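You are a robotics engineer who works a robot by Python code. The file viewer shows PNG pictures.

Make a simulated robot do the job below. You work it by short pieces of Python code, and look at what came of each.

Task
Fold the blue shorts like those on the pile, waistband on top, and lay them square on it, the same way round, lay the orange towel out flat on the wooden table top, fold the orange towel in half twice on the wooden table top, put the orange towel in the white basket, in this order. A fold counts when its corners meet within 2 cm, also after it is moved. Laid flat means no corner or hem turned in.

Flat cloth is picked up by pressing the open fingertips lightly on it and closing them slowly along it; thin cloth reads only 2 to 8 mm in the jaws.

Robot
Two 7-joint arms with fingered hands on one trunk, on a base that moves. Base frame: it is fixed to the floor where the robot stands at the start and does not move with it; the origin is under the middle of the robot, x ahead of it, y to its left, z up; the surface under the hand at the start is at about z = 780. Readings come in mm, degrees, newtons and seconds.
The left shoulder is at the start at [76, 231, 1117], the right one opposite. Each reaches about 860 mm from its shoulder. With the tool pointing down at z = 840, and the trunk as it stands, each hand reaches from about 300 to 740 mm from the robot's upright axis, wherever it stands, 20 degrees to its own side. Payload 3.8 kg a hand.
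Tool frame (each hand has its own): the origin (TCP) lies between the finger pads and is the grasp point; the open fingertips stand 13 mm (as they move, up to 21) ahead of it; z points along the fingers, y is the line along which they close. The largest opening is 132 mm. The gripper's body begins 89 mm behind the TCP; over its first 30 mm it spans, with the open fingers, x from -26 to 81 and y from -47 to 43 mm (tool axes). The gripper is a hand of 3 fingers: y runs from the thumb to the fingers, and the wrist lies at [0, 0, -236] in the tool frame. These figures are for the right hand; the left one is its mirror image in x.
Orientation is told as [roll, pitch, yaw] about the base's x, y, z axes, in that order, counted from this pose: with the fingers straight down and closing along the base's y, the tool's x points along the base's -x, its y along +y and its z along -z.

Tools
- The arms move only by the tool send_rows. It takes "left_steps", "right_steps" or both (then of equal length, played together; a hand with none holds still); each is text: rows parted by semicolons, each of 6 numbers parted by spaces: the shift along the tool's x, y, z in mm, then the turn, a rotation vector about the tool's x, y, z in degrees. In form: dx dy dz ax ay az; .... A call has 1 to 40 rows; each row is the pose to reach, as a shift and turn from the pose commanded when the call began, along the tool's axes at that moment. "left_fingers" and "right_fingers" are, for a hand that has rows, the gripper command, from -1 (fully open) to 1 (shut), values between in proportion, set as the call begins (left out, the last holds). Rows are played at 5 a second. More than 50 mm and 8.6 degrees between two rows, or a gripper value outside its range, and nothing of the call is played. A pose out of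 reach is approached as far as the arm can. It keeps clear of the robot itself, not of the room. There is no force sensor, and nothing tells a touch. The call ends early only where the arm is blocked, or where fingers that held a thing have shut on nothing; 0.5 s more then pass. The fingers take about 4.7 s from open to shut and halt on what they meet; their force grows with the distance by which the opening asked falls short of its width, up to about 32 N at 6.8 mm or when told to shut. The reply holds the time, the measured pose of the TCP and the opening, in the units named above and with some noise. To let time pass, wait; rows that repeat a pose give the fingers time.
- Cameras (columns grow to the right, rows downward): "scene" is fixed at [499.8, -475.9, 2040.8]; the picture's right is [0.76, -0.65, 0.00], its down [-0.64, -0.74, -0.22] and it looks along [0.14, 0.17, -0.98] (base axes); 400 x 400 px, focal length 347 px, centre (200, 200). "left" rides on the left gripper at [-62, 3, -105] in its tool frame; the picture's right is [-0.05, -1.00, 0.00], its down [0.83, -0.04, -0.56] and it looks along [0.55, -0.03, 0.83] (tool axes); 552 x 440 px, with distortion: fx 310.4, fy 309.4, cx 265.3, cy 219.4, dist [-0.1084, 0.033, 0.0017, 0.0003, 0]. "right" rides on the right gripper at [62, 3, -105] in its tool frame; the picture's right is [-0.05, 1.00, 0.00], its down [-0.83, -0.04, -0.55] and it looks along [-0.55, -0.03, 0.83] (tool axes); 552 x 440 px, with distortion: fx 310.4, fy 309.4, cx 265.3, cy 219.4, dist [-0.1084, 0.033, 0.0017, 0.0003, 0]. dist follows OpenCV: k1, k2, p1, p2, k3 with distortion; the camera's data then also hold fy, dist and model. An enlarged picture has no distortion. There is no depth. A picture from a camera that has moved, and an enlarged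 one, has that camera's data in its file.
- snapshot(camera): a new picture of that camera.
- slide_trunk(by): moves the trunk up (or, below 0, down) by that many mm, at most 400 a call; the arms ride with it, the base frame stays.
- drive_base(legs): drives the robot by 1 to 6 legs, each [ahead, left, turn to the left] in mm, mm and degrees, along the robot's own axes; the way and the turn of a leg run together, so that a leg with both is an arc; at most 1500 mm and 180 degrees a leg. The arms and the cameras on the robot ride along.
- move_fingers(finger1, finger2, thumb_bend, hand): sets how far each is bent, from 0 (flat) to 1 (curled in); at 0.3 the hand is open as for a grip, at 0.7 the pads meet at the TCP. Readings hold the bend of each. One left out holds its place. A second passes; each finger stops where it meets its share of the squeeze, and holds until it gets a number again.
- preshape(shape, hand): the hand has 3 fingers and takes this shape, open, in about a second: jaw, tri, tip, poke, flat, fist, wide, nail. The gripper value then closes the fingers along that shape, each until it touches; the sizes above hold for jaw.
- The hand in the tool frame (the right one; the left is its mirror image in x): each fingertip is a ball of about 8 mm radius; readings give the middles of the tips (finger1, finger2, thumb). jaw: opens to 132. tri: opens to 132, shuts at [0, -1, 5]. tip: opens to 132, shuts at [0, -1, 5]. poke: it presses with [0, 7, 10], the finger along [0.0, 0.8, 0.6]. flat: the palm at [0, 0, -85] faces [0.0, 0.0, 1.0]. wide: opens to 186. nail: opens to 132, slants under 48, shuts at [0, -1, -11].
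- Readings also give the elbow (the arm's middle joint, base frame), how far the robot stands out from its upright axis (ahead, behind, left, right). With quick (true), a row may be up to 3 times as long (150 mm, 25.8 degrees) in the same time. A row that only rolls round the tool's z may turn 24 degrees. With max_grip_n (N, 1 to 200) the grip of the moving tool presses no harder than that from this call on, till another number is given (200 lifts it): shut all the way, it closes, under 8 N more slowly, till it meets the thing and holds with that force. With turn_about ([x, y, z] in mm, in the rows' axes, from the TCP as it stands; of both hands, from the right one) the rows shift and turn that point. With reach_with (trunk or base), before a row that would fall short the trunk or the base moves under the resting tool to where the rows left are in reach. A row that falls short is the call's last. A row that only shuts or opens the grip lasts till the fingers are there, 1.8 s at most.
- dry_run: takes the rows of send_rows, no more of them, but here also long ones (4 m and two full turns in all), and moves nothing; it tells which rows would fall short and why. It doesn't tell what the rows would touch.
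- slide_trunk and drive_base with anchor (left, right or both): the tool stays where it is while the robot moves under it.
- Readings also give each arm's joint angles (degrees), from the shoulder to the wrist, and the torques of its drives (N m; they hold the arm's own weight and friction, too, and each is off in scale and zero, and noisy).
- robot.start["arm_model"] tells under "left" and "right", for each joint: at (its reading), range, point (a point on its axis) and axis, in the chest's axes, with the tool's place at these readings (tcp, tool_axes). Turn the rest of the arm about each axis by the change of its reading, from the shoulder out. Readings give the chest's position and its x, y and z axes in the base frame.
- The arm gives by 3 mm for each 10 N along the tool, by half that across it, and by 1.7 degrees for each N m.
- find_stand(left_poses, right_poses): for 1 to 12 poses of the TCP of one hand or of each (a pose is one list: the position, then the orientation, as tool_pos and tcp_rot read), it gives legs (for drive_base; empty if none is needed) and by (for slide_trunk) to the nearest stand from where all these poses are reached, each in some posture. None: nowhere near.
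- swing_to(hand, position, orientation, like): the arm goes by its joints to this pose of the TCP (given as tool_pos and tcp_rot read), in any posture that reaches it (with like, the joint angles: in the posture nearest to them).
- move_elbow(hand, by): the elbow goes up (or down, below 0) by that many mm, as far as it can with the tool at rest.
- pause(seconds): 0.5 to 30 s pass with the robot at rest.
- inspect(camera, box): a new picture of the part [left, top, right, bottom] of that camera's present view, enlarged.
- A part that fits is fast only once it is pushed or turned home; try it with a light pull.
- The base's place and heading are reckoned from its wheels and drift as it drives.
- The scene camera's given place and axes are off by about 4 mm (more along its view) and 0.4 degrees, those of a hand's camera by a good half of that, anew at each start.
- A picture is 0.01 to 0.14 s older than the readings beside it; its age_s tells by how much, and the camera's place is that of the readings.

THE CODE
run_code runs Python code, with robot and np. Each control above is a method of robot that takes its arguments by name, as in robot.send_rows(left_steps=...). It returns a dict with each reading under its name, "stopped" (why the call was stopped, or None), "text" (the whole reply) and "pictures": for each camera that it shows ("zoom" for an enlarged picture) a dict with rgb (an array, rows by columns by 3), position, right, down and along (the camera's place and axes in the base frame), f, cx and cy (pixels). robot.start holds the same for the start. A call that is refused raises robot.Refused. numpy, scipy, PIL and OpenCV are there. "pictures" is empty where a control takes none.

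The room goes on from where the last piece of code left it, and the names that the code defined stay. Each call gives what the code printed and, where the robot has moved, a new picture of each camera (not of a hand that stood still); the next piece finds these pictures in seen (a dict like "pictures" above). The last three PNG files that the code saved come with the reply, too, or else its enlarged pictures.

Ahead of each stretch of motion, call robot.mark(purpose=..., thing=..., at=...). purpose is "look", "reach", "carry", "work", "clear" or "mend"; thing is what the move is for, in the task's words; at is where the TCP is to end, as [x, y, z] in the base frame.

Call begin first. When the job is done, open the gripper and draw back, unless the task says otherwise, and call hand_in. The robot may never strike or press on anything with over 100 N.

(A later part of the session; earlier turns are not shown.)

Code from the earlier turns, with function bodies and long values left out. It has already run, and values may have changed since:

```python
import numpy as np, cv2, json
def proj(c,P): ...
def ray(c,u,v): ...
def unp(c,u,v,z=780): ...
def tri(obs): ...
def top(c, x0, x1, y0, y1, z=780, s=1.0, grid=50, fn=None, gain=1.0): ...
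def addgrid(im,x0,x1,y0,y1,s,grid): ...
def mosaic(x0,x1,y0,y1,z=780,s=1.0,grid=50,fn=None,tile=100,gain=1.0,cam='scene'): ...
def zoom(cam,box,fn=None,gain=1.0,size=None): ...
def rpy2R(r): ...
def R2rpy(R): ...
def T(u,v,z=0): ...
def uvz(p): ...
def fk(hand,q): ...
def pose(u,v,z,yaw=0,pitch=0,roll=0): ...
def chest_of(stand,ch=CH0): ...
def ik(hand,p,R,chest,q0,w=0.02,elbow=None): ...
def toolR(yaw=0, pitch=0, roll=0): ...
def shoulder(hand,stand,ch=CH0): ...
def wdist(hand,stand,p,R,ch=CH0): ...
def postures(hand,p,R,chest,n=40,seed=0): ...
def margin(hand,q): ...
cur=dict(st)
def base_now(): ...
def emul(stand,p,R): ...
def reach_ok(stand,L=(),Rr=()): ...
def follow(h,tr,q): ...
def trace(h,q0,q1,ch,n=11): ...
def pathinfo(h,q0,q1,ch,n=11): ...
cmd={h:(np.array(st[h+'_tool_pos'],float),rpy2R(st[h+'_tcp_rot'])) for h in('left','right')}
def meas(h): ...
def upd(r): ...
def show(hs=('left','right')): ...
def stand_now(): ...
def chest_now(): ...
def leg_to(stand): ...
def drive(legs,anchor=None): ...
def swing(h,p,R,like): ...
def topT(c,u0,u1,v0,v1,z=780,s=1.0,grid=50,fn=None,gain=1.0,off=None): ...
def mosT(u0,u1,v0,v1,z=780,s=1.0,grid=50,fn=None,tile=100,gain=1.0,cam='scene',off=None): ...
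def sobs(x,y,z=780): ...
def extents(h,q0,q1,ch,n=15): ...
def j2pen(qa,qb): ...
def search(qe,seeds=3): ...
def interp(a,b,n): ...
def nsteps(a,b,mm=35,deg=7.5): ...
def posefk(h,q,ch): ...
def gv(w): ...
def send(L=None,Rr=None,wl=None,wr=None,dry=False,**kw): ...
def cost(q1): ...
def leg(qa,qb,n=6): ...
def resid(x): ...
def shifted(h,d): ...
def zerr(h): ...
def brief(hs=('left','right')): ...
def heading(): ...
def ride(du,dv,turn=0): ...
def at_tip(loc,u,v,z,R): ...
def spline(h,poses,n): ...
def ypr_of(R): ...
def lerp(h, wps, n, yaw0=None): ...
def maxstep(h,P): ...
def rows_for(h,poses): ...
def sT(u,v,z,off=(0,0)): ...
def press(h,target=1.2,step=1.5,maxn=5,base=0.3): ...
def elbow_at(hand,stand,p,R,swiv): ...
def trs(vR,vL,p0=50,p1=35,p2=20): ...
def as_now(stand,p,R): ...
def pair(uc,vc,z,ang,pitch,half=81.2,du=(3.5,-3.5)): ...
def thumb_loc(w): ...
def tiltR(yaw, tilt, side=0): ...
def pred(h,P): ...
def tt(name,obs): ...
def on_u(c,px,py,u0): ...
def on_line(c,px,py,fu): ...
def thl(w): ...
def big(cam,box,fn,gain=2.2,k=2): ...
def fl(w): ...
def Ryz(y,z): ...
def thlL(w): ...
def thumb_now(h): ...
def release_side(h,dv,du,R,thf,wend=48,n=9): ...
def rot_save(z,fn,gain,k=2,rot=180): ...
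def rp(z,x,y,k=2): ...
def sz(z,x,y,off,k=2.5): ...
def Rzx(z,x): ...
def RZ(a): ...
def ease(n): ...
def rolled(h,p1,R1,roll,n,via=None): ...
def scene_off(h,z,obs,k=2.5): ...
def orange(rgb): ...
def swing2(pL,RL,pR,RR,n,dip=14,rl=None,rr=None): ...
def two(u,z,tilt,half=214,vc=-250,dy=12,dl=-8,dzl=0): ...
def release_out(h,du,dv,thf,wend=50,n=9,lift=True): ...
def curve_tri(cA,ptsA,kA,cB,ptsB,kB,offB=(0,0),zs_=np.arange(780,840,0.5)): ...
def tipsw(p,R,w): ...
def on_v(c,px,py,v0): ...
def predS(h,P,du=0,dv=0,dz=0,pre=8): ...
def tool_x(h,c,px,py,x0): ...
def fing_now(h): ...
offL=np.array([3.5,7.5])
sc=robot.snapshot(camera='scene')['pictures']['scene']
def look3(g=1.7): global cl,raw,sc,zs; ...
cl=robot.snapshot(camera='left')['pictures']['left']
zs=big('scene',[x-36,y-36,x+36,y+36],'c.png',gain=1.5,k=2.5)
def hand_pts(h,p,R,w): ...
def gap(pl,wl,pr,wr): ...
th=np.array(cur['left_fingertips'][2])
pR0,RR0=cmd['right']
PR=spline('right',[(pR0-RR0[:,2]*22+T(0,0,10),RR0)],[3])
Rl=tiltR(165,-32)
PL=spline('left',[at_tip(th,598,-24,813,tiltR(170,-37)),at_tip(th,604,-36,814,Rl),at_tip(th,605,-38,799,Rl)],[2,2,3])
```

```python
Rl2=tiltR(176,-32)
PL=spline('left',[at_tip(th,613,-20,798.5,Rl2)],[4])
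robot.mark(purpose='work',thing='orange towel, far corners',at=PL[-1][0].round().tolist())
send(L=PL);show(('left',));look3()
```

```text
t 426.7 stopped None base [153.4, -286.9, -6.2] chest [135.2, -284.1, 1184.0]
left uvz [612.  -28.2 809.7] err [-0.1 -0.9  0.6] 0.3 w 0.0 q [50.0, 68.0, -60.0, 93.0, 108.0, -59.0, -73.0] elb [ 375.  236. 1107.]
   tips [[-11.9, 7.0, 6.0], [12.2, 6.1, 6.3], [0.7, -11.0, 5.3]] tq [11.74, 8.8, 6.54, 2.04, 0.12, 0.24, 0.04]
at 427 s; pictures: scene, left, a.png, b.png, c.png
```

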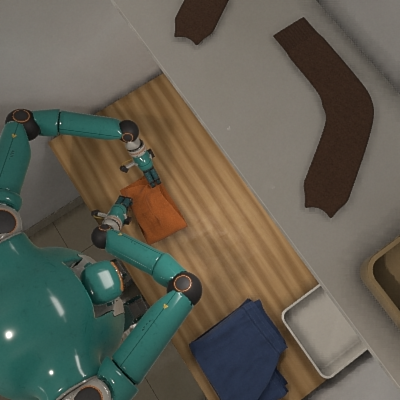

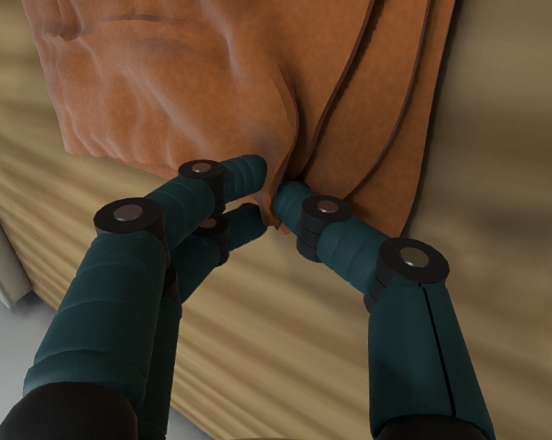

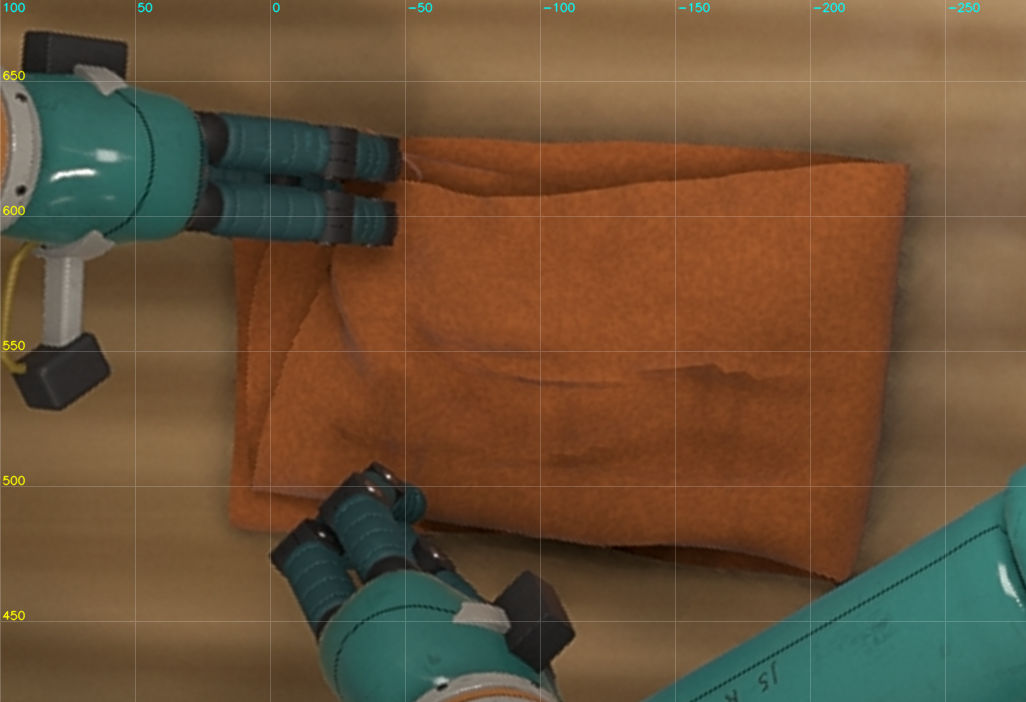

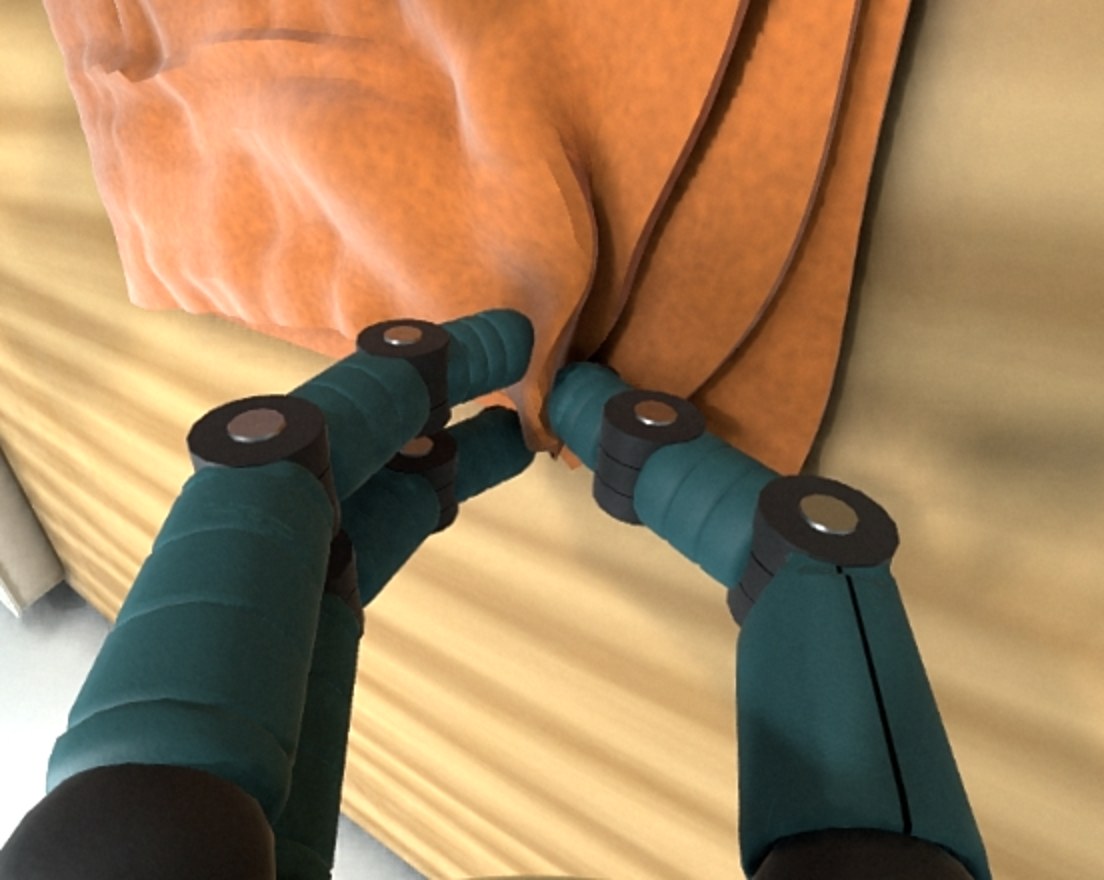

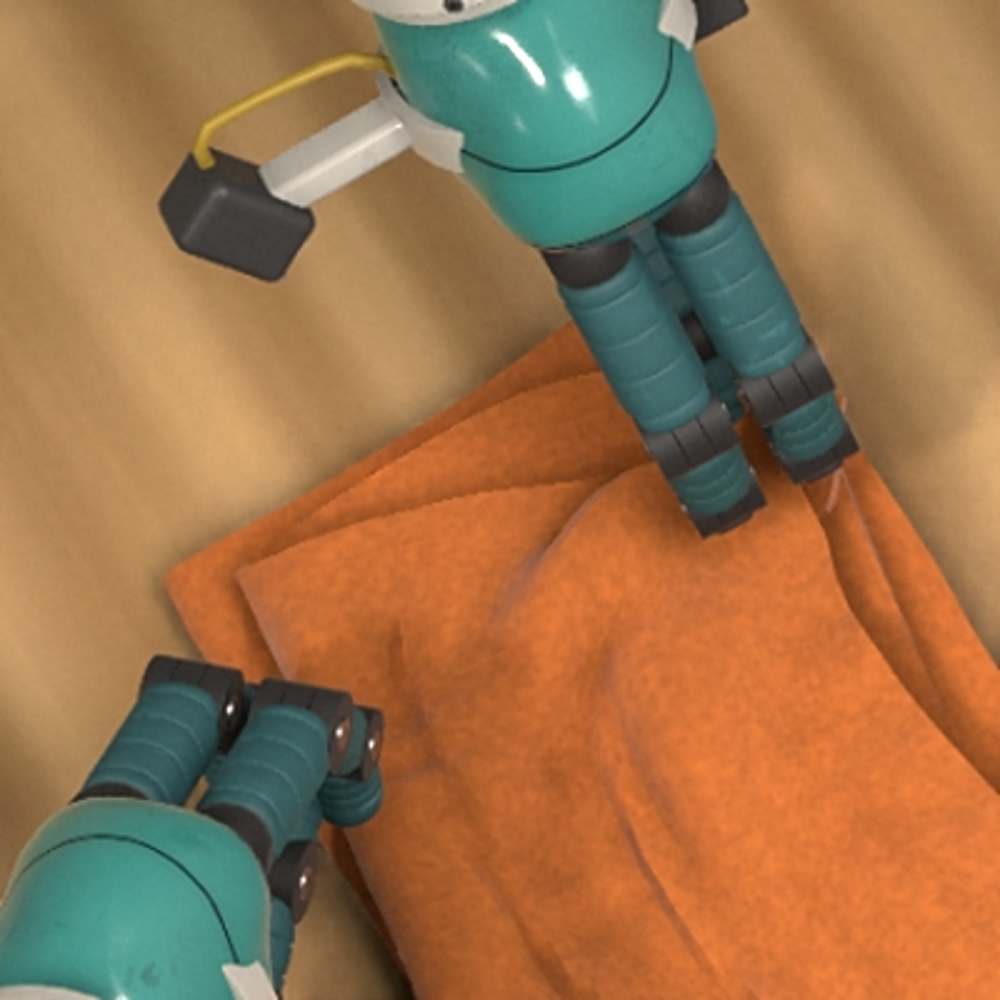

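```python
zl=big('left',[230,130,430,300],'d.png',gain=2.0,k=2)
x,y=proj(sc,T(610,-30,800));z6=big('scene',[x-14,y-14,x+14,y+14],'e.png',gain=1.7,k=2.5)
tt('L3c',[(cl,572/2,469/2),sz(zs,843,397,offL)])
for p in [(690,400),(740,345),(790,270),(825,180),(845,90),(858,5)]: print('L3 hem',uvz(unp(cl,p[0]/2,p[1]/2,793)).round(1))
for p in [(803,470),(830,400),(848,300),(868,180),(905,5)]: print('L2 hem',uvz(unp(cl,p[0]/2,p[1]/2,787)).round(1))
print(thumb_now('left'),fing_now('left'))
```

```text
L3c [635.8 -27.6 793. ] [0.2 0.2]
L3 hem [610.2  -1.9 793. ]
L3 hem [596.7   5.9 793. ]
L3 hem [581.9  12.  793. ]
L3 hem [567.2  14.8 793. ]
L3 hem [554.6  15.2 793. ]
L3 hem [543.9  14.8 793. ]
L2 hem [622.3  21.2 787. ]
L2 hem [606.   22.7 787. ]
L2 hem [587.   21.5 787. ]
L2 hem [567.4  20.4 787. ]
L2 hem [543.5  20.2 787. ]
[613.24455068 -20.80343846 798.75432579] [611.62626732 -36.0613958  807.333568  ]
at 427 s; pictures: d.png, e.png
```

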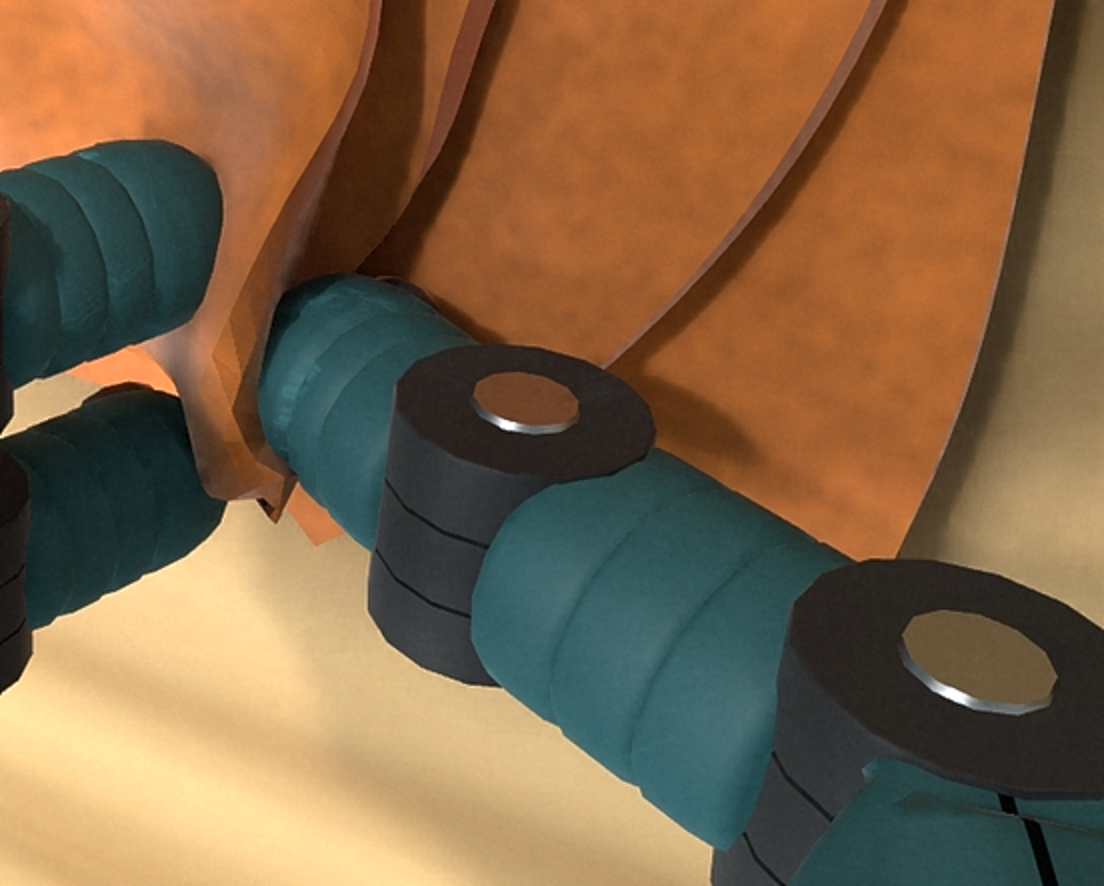

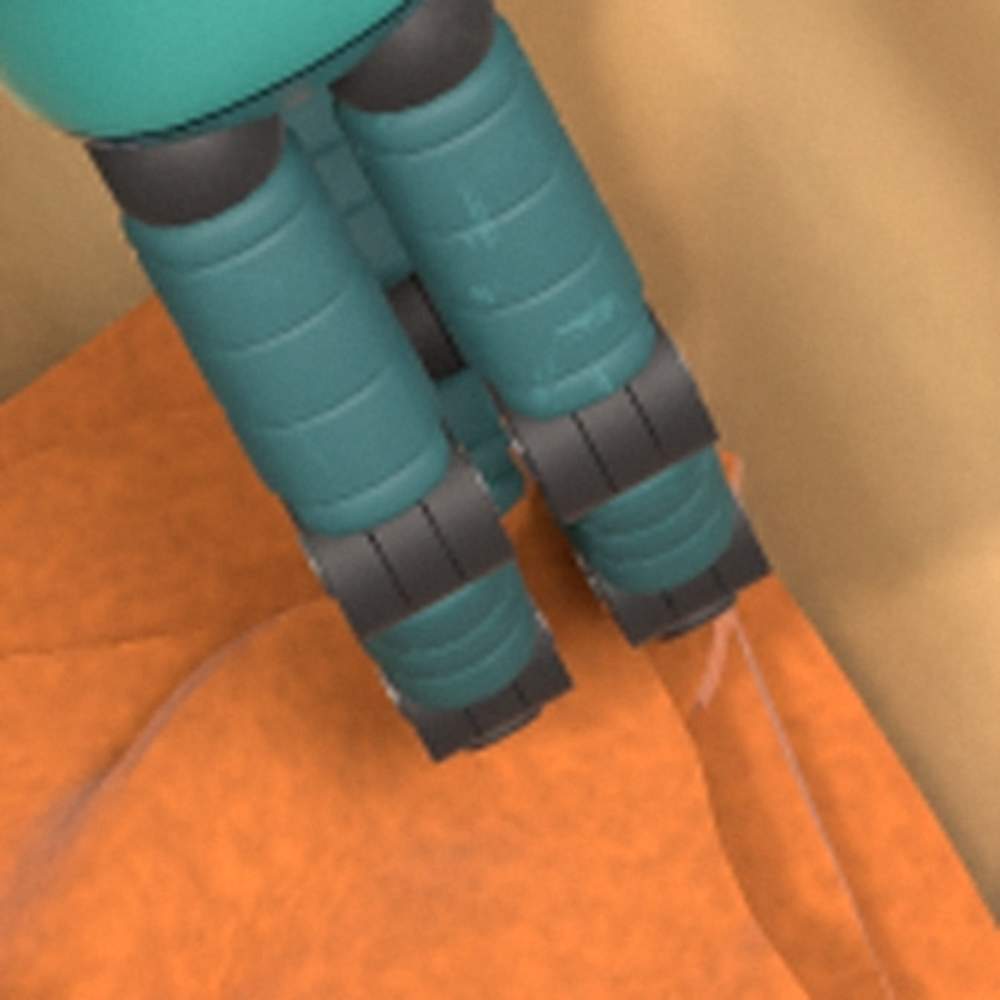

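```python
fi=np.array([0,6.5,6.2])
Rl=tiltR(140,6)
PL=spline('left',[at_tip(fi,610,-38,818,tiltR(170,-25)),at_tip(fi,605,-45,815,tiltR(148,-2)),at_tip(fi,603.5,-46,803.5,Rl)],[2,4,3])
print(maxstep('left',PL));pred('left',PL);print(min(gap(p,0,cmd['right'],0) for p in PL))
PO=[at_tip(fl(min(1.5+5.6*i,40)),603.5,-46,803.5,Rl) for i in range(1,9)]
print(tipsw(*PO[-1],40));print(gap(PO[-1],40,cmd['right'],0))
```

```text
(np.float64(7.9), np.float64(7.9))
left [612. -28. 817.] [ 53.  68. -62.  94. 105. -61. -71.] 0.0 elb [ 382.  233. 1115.]
left [611. -30. 821.] [ 55.  67. -63.  95. 102. -64. -69.] 0.0 elb [ 391.  229. 1120.]
left [611. -32. 821.] [ 58.  66. -65.  97.  96. -66. -68.] 0.0 elb [ 402.  222. 1125.]
left [610. -35. 821.] [ 61.  65. -68. 100.  90. -69. -67.] 0.0 elb [ 413.  214. 1129.]
left [609. -37. 821.] [ 64.  63. -70. 102.  84. -72. -66.] 0.0 elb [ 424.  204. 1132.]
left [609. -39. 821.] [ 66.  61. -73. 104.  79. -75. -65.] 0.0 elb [ 434.  195. 1134.]
left [608. -40. 819.] [ 67.  61. -74. 106.  76. -76. -65.] 0.0 elb [ 437.  192. 1134.]
left [608. -41. 815.] [ 67.  60. -75. 107.  73. -77. -64.] 0.0 elb [ 440.  188. 1133.]
left [607. -42. 810.] [ 67.  59. -76. 108.  69. -77. -64.] 0.0 elb [ 443.  185. 1130.]
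left [607. -42. 810.] [ 67.  59. -76. 108.  69. -77. -64.] 0.0 elb [ 443.  185. 1130.]
32.4
(array([639.76351859,  -3.40511097, 809.88221343]), array([603.5, -46. , 803.5]))
45.4
at 427 s; pictures: none, as the robot has not moved
```

```python
robot.mark(purpose='mend',thing='orange towel, upper far corners',at=PO[-1][0].round().tolist())
send(L=PL);print(zerr('left'))
send(L=PO,wl=40);show(('left',));look3();zl=big('left',[190,110,410,290],'d.png',gain=2.0,k=2)
```

```text
1.4545292374768906
t 431.1 stopped None base [153.4, -286.9, -6.2] chest [135.4, -284.1, 1183.8]
left uvz [621.4 -26.  812. ] err [ 0.7 -0.6  0.9] 0.3 w 40.3 q [68.0, 60.0, -77.0, 105.0, 71.0, -76.0, -68.0] elb [ 441.  188. 1136.]
   tips [[-11.5, 29.2, 6.5], [11.5, 28.2, 5.3], [-0.7, -28.7, 4.2]] tq [13.81, 5.91, 5.41, 2.0, -0.44, -0.22, 0.06]
at 431 s; pictures: scene, left, b.png, c.png, d.png
```

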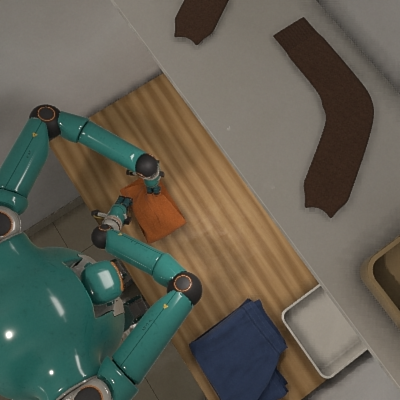

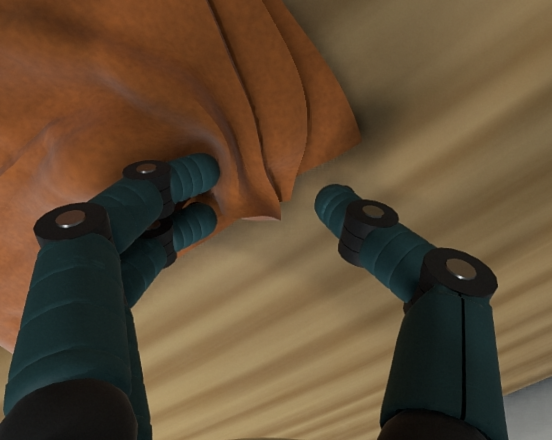

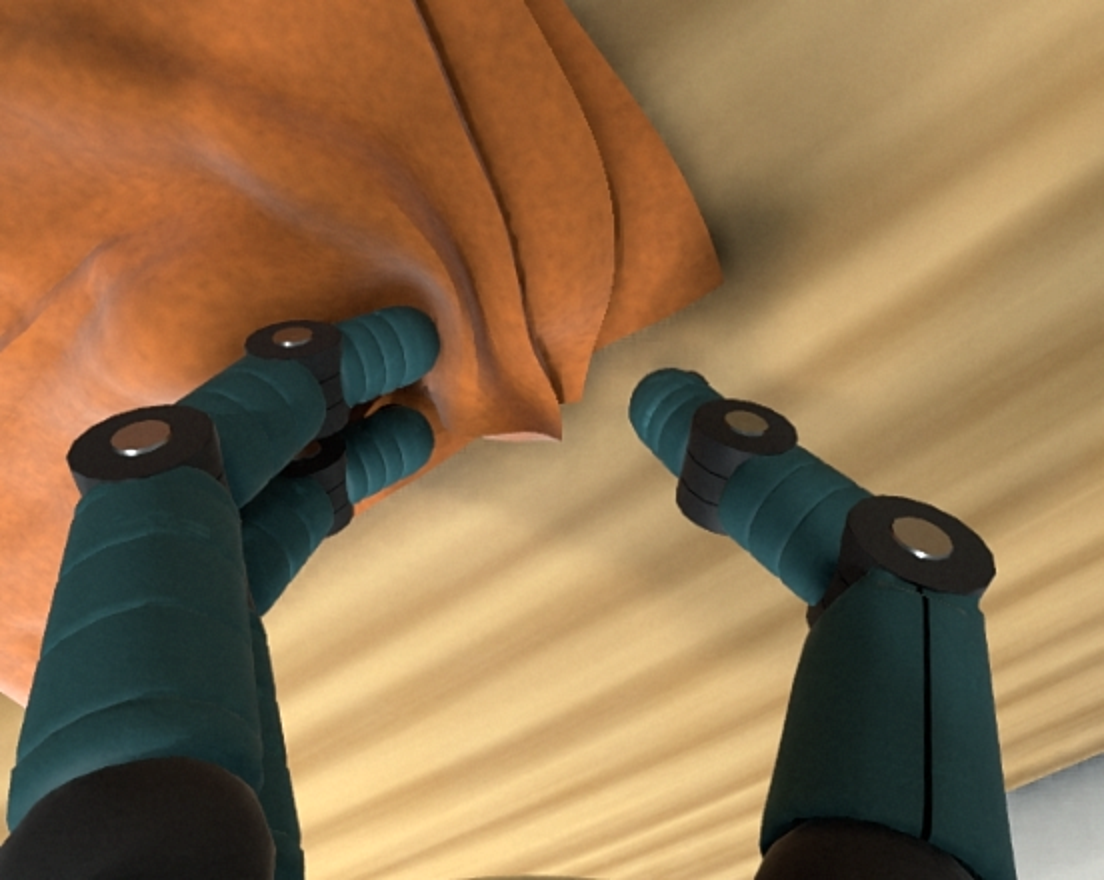

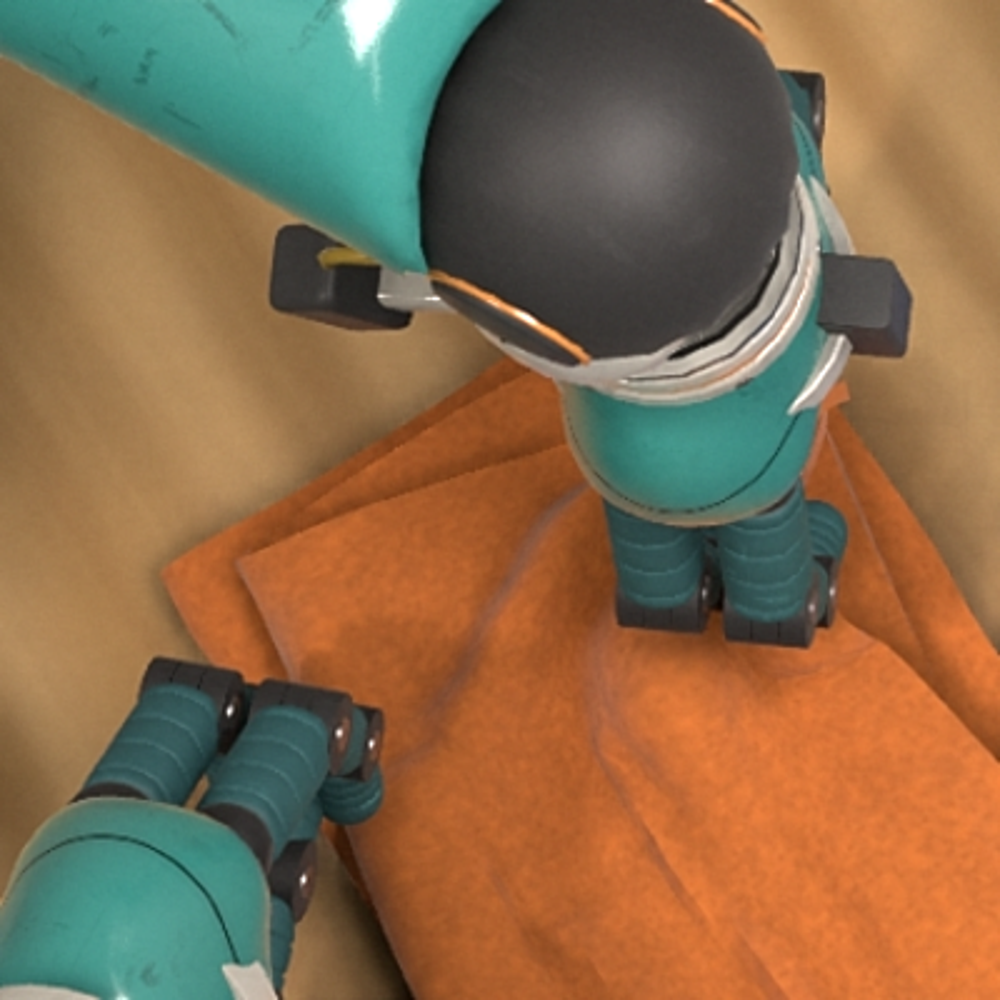

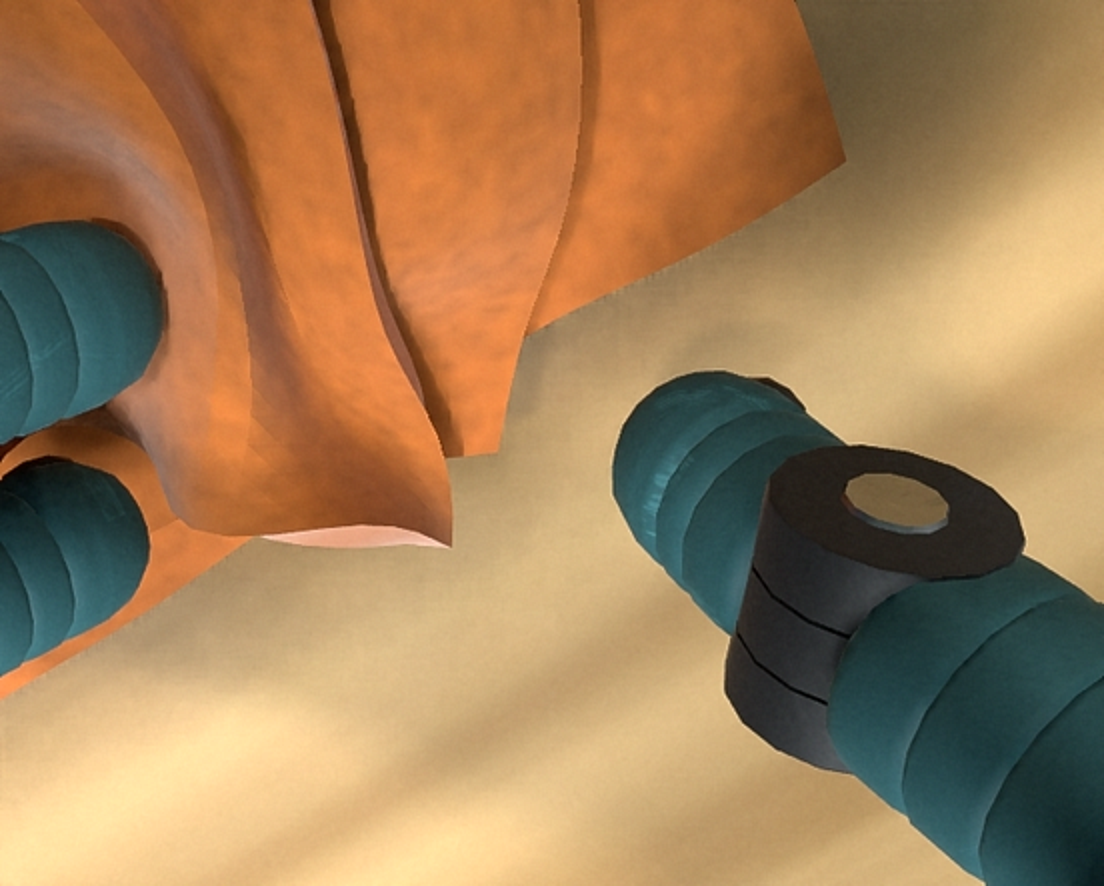

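```python
def pose_ft(w,zt,F=(603.5,-46,803.9),yaw=140):
    best=None
    for t in np.arange(-35,10,0.1):
        P=at_tip(np.array([0,w/2+8.2,5.9]),*F,tiltR(yaw,t));z=uvz(P[0]+P[1]@thlL(w))[2]
        if best is None or abs(z-zt)<best[0]: best=(abs(z-zt),P,t)
    return best[1],best[2]
P0,t0=pose_ft(40,796.8);print(t0,tipsw(*P0,40))
PL=spline('left',[P0],[3])
PC=[pose_ft(max(40-5.6*i,18),796.8)[0] for i in range(1,6)];print(tipsw(*PC[-1],18))
robot.mark(purpose='reach',thing='orange towel, upper far corners',at=PC[-1][0].round().tolist())
send(L=PL);print(zerr('left'),thumb_now('left'))
send(L=PC,wl=18);show(('left',));print(thumb_now('left'),fing_now('left'));zl=big('left',[190,110,410,290],'d.png',gain=2.0,k=2)
```

```text
-8.799999999999628 (array([640.17135229,  -2.9190737 , 796.76097274]), array([604.05282581, -45.34116785, 804.87996113]))
(array([625.86094213, -19.97355642, 796.80545972]), array([604.11065461, -45.27225018, 804.793018  ]))
-0.21634686732488717 [639.27501504  -2.27599062 796.87509416]
t 434.8 stopped None base [153.4, -286.9, -6.2] chest [135.4, -284.1, 1183.9]
left uvz [615.7 -32.  805.6] err [0.5 0.1 0.2] 0.2 w 14.1 q [63.0, 60.0, -70.0, 92.0, 93.0, -73.0, -89.0] elb [ 431.  195. 1121.]
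   tips [[-11.9, 13.5, 3.5], [12.3, 12.0, 2.9], [-0.4, -11.0, 2.5]] tq [13.14, 5.65, 5.47, 2.28, 0.04, 0.15, 0.1]
[621.29836392 -24.16644632 800.22928133] [606.85365954 -42.31440896 805.41719687]
at 435 s; pictures: scene, left, d.png
```

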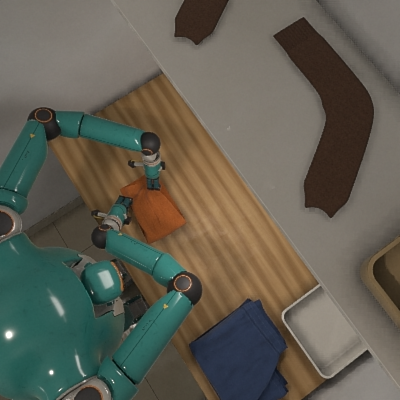

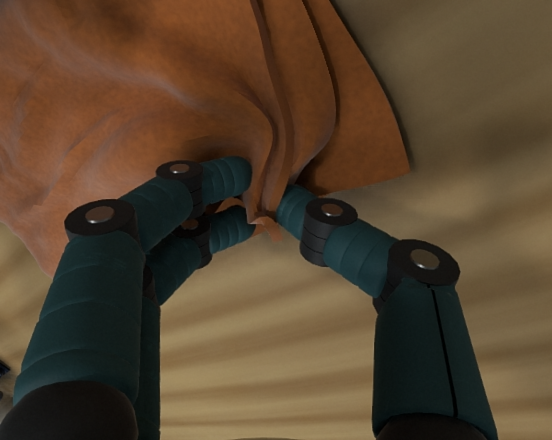

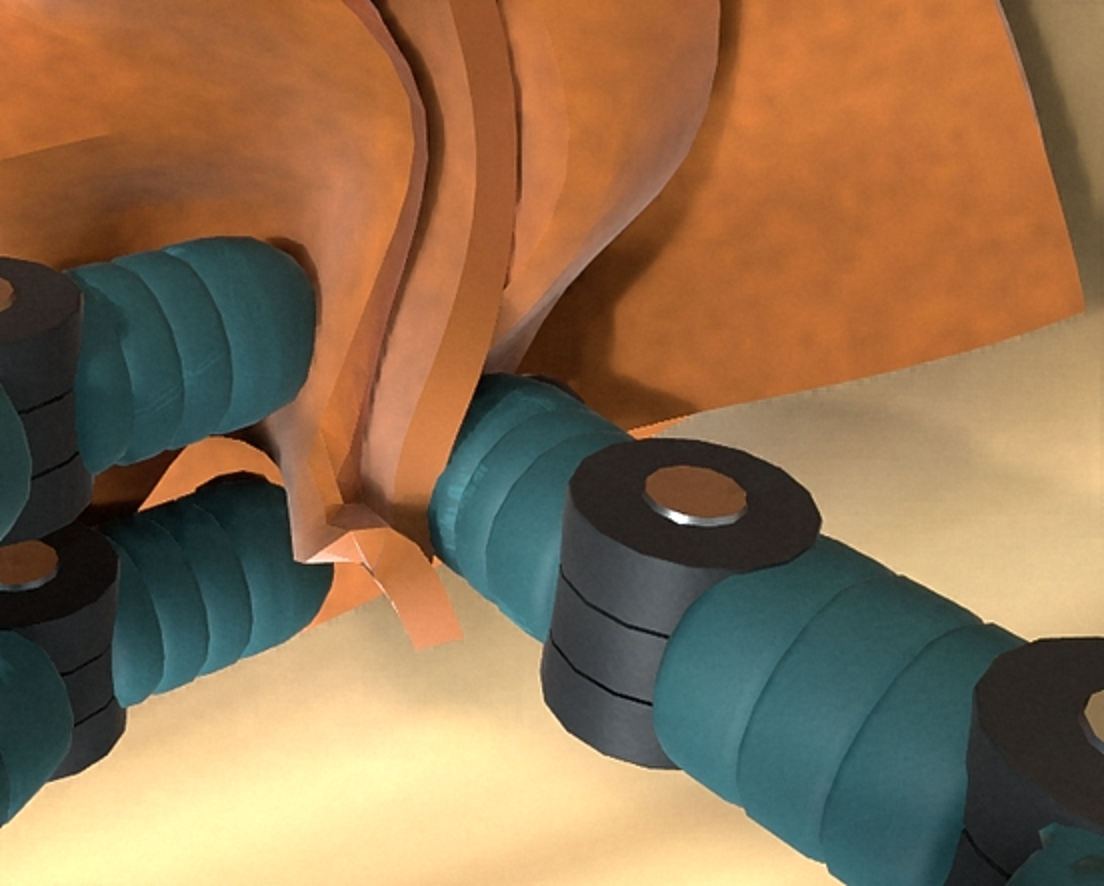

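```python
robot.mark(purpose='work',thing='orange towel, upper far corners',at=shifted('left',(2,4,14))[0].round().tolist())
send(L=[cmd['left']]*3,wl=0)
print(cur['left_fingertips'],cur['left_gripper_width'])
PL=spline('left',[(cmd['left'][0]+T(2,5,14),tiltR(148,-18))],[3])
send(L=PL);show(('left',));look3();zl=big('left',[190,110,410,290],'d.png',gain=2.0,k=2)
```

```text
[[-12.0, 11.9, 4.2], [11.8, 9.3, 2.9], [-0.3, -8.5, 2.7]] 11.2
t 437.2 stopped None base [153.4, -286.9, -6.2] chest [135.5, -284.1, 1183.8]
left uvz [617.4 -27.4 817.9] err [ 0.2 -0.3 -1.5] 0.2 w 11.0 q [62.0, 62.0, -68.0, 91.0, 98.0, -73.0, -85.0] elb [ 423.  204. 1125.]
   tips [[-12.0, 10.8, 4.4], [11.4, 7.6, 3.2], [1.0, -7.9, 0.6]] tq [13.79, 7.12, 6.31, 2.2, 0.23, 0.07, -0.06]
at 437 s; pictures: scene, left, b.png, c.png, d.png
```

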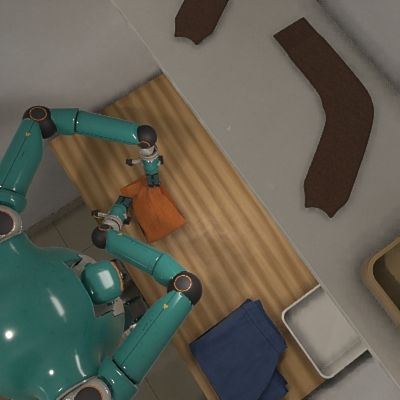

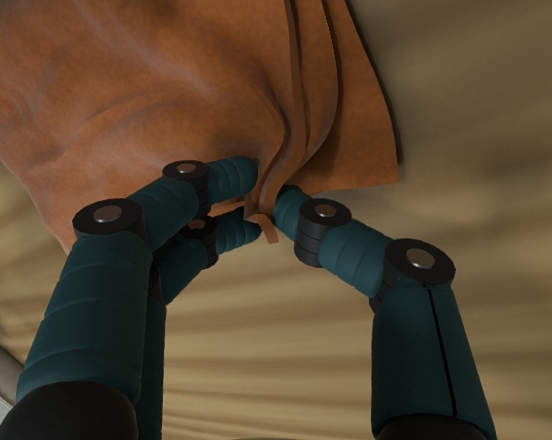

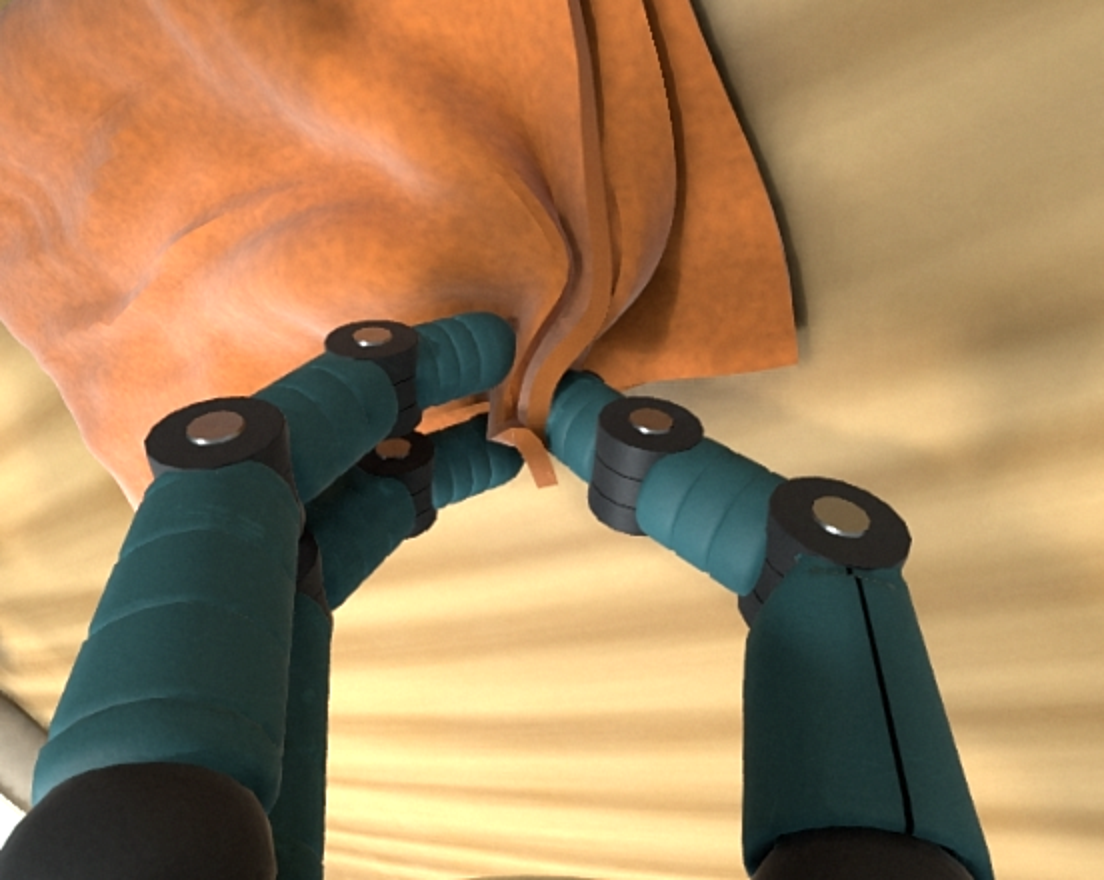

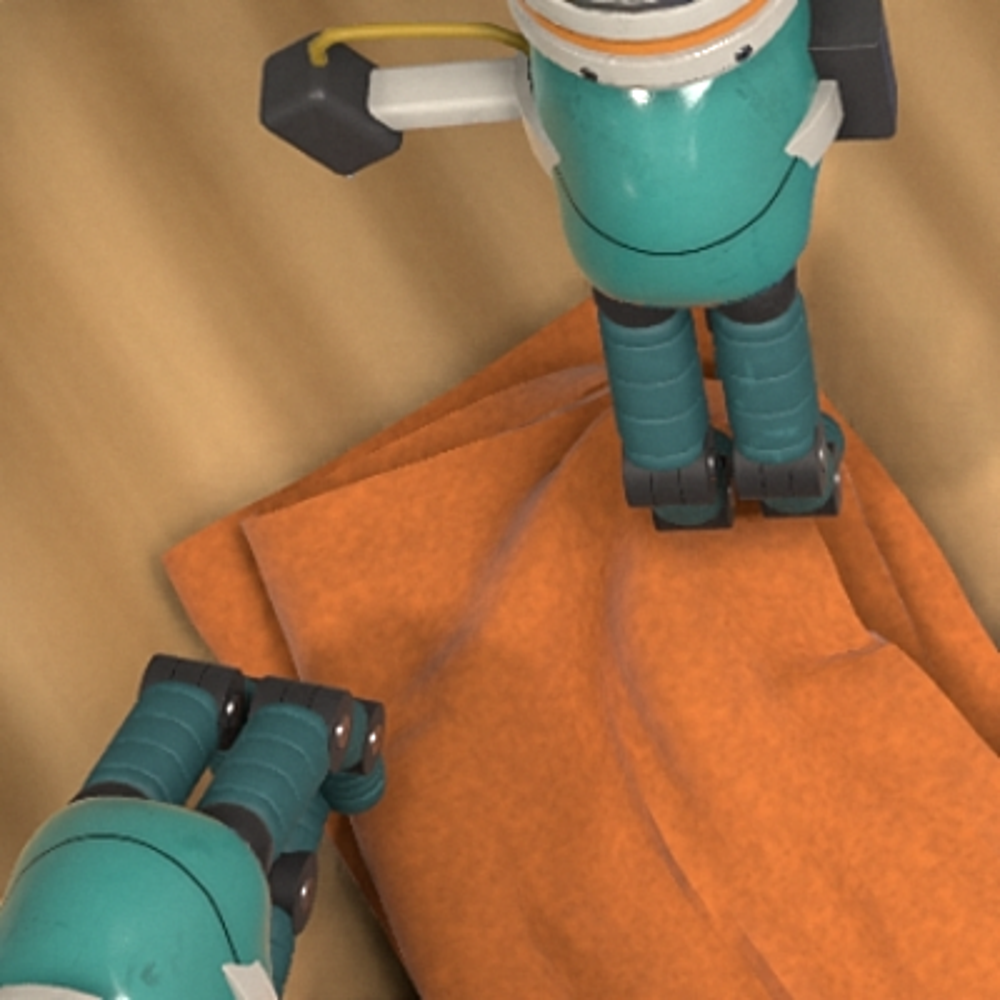

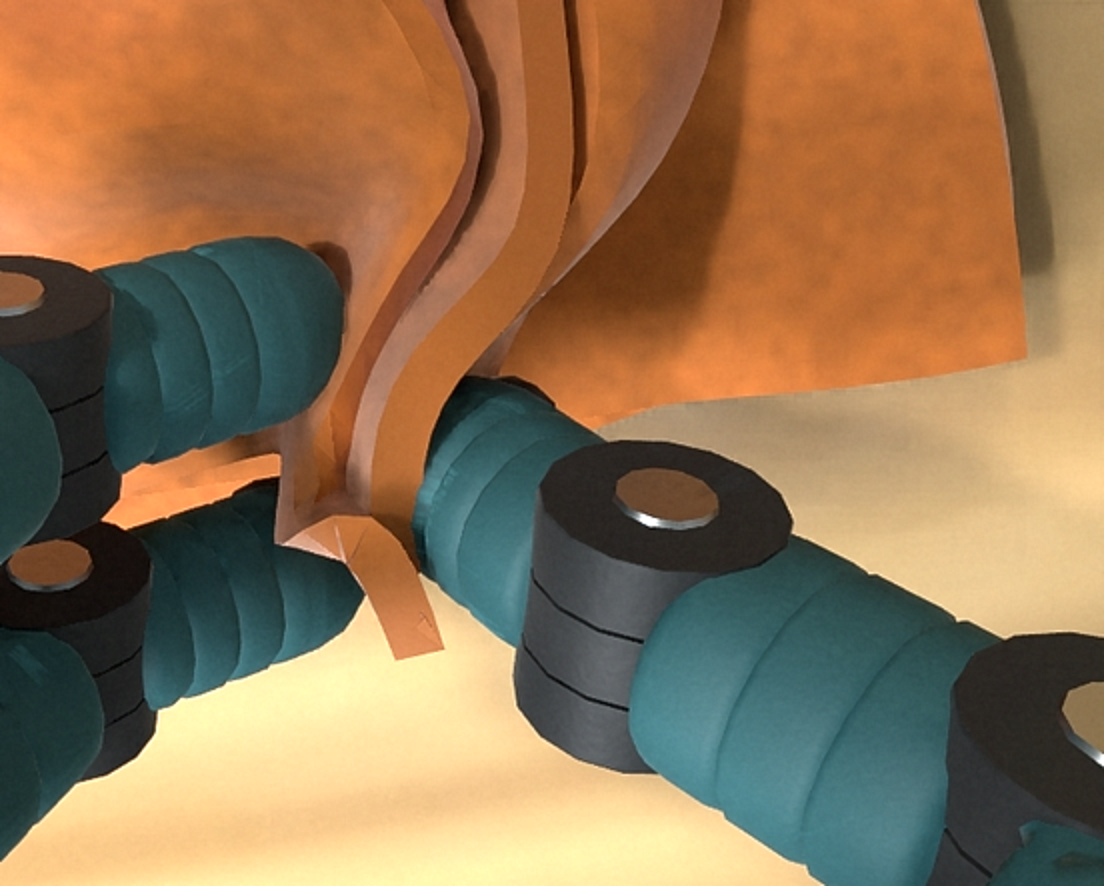

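```python
L2c=uvz(unp(cl,797/2,362/2,787));print('L2 corner',L2c.round(1))
fi=np.array([0,9.2,3.8])
Rl=tiltR(178,-22)
PL=spline('left',[at_tip(fi,612,-28,832,tiltR(160,-20)),at_tip(fi,L2c[0]-14,L2c[1]-33,826,Rl)],[3,4])
print([gap(p,11,cmd['right'],0) for p in PL]);print(maxstep('left',PL))
if min(gap(p,11,cmd['right'],0) for p in PL)>8:
    robot.mark(purpose='work',thing='orange towel, upper far corners',at=PL[-1][0].round().tolist())
    send(L=PL);show(('left',));look3()
```

```text
L2 corner [638.1  18.4 787. ]
[np.float64(61.1), np.float64(61.6), np.float64(62.8), np.float64(65.2), np.float64(69.2), np.float64(74.4), np.float64(74.1)]
(np.float64(7.0), np.float64(4.5))
t 439.1 stopped None base [153.4, -286.9, -6.2] chest [135.9, -284.2, 1183.9]
left uvz [624.4  -4.4 825. ] err [ 0.   0.2 -1.1] 0.2 w 9.1 q [57.0, 70.0, -65.0, 96.0, 100.0, -61.0, -62.0] elb [ 387.  235. 1135.]
   tips [[-11.1, 8.9, 4.3], [11.7, 5.5, 1.1], [0.0, -7.7, 0.6]] tq [13.14, 7.88, 6.25, 2.13, 0.12, 0.12, 0.11]
at 439 s; pictures: scene, left, a.png, b.png, c.png
```

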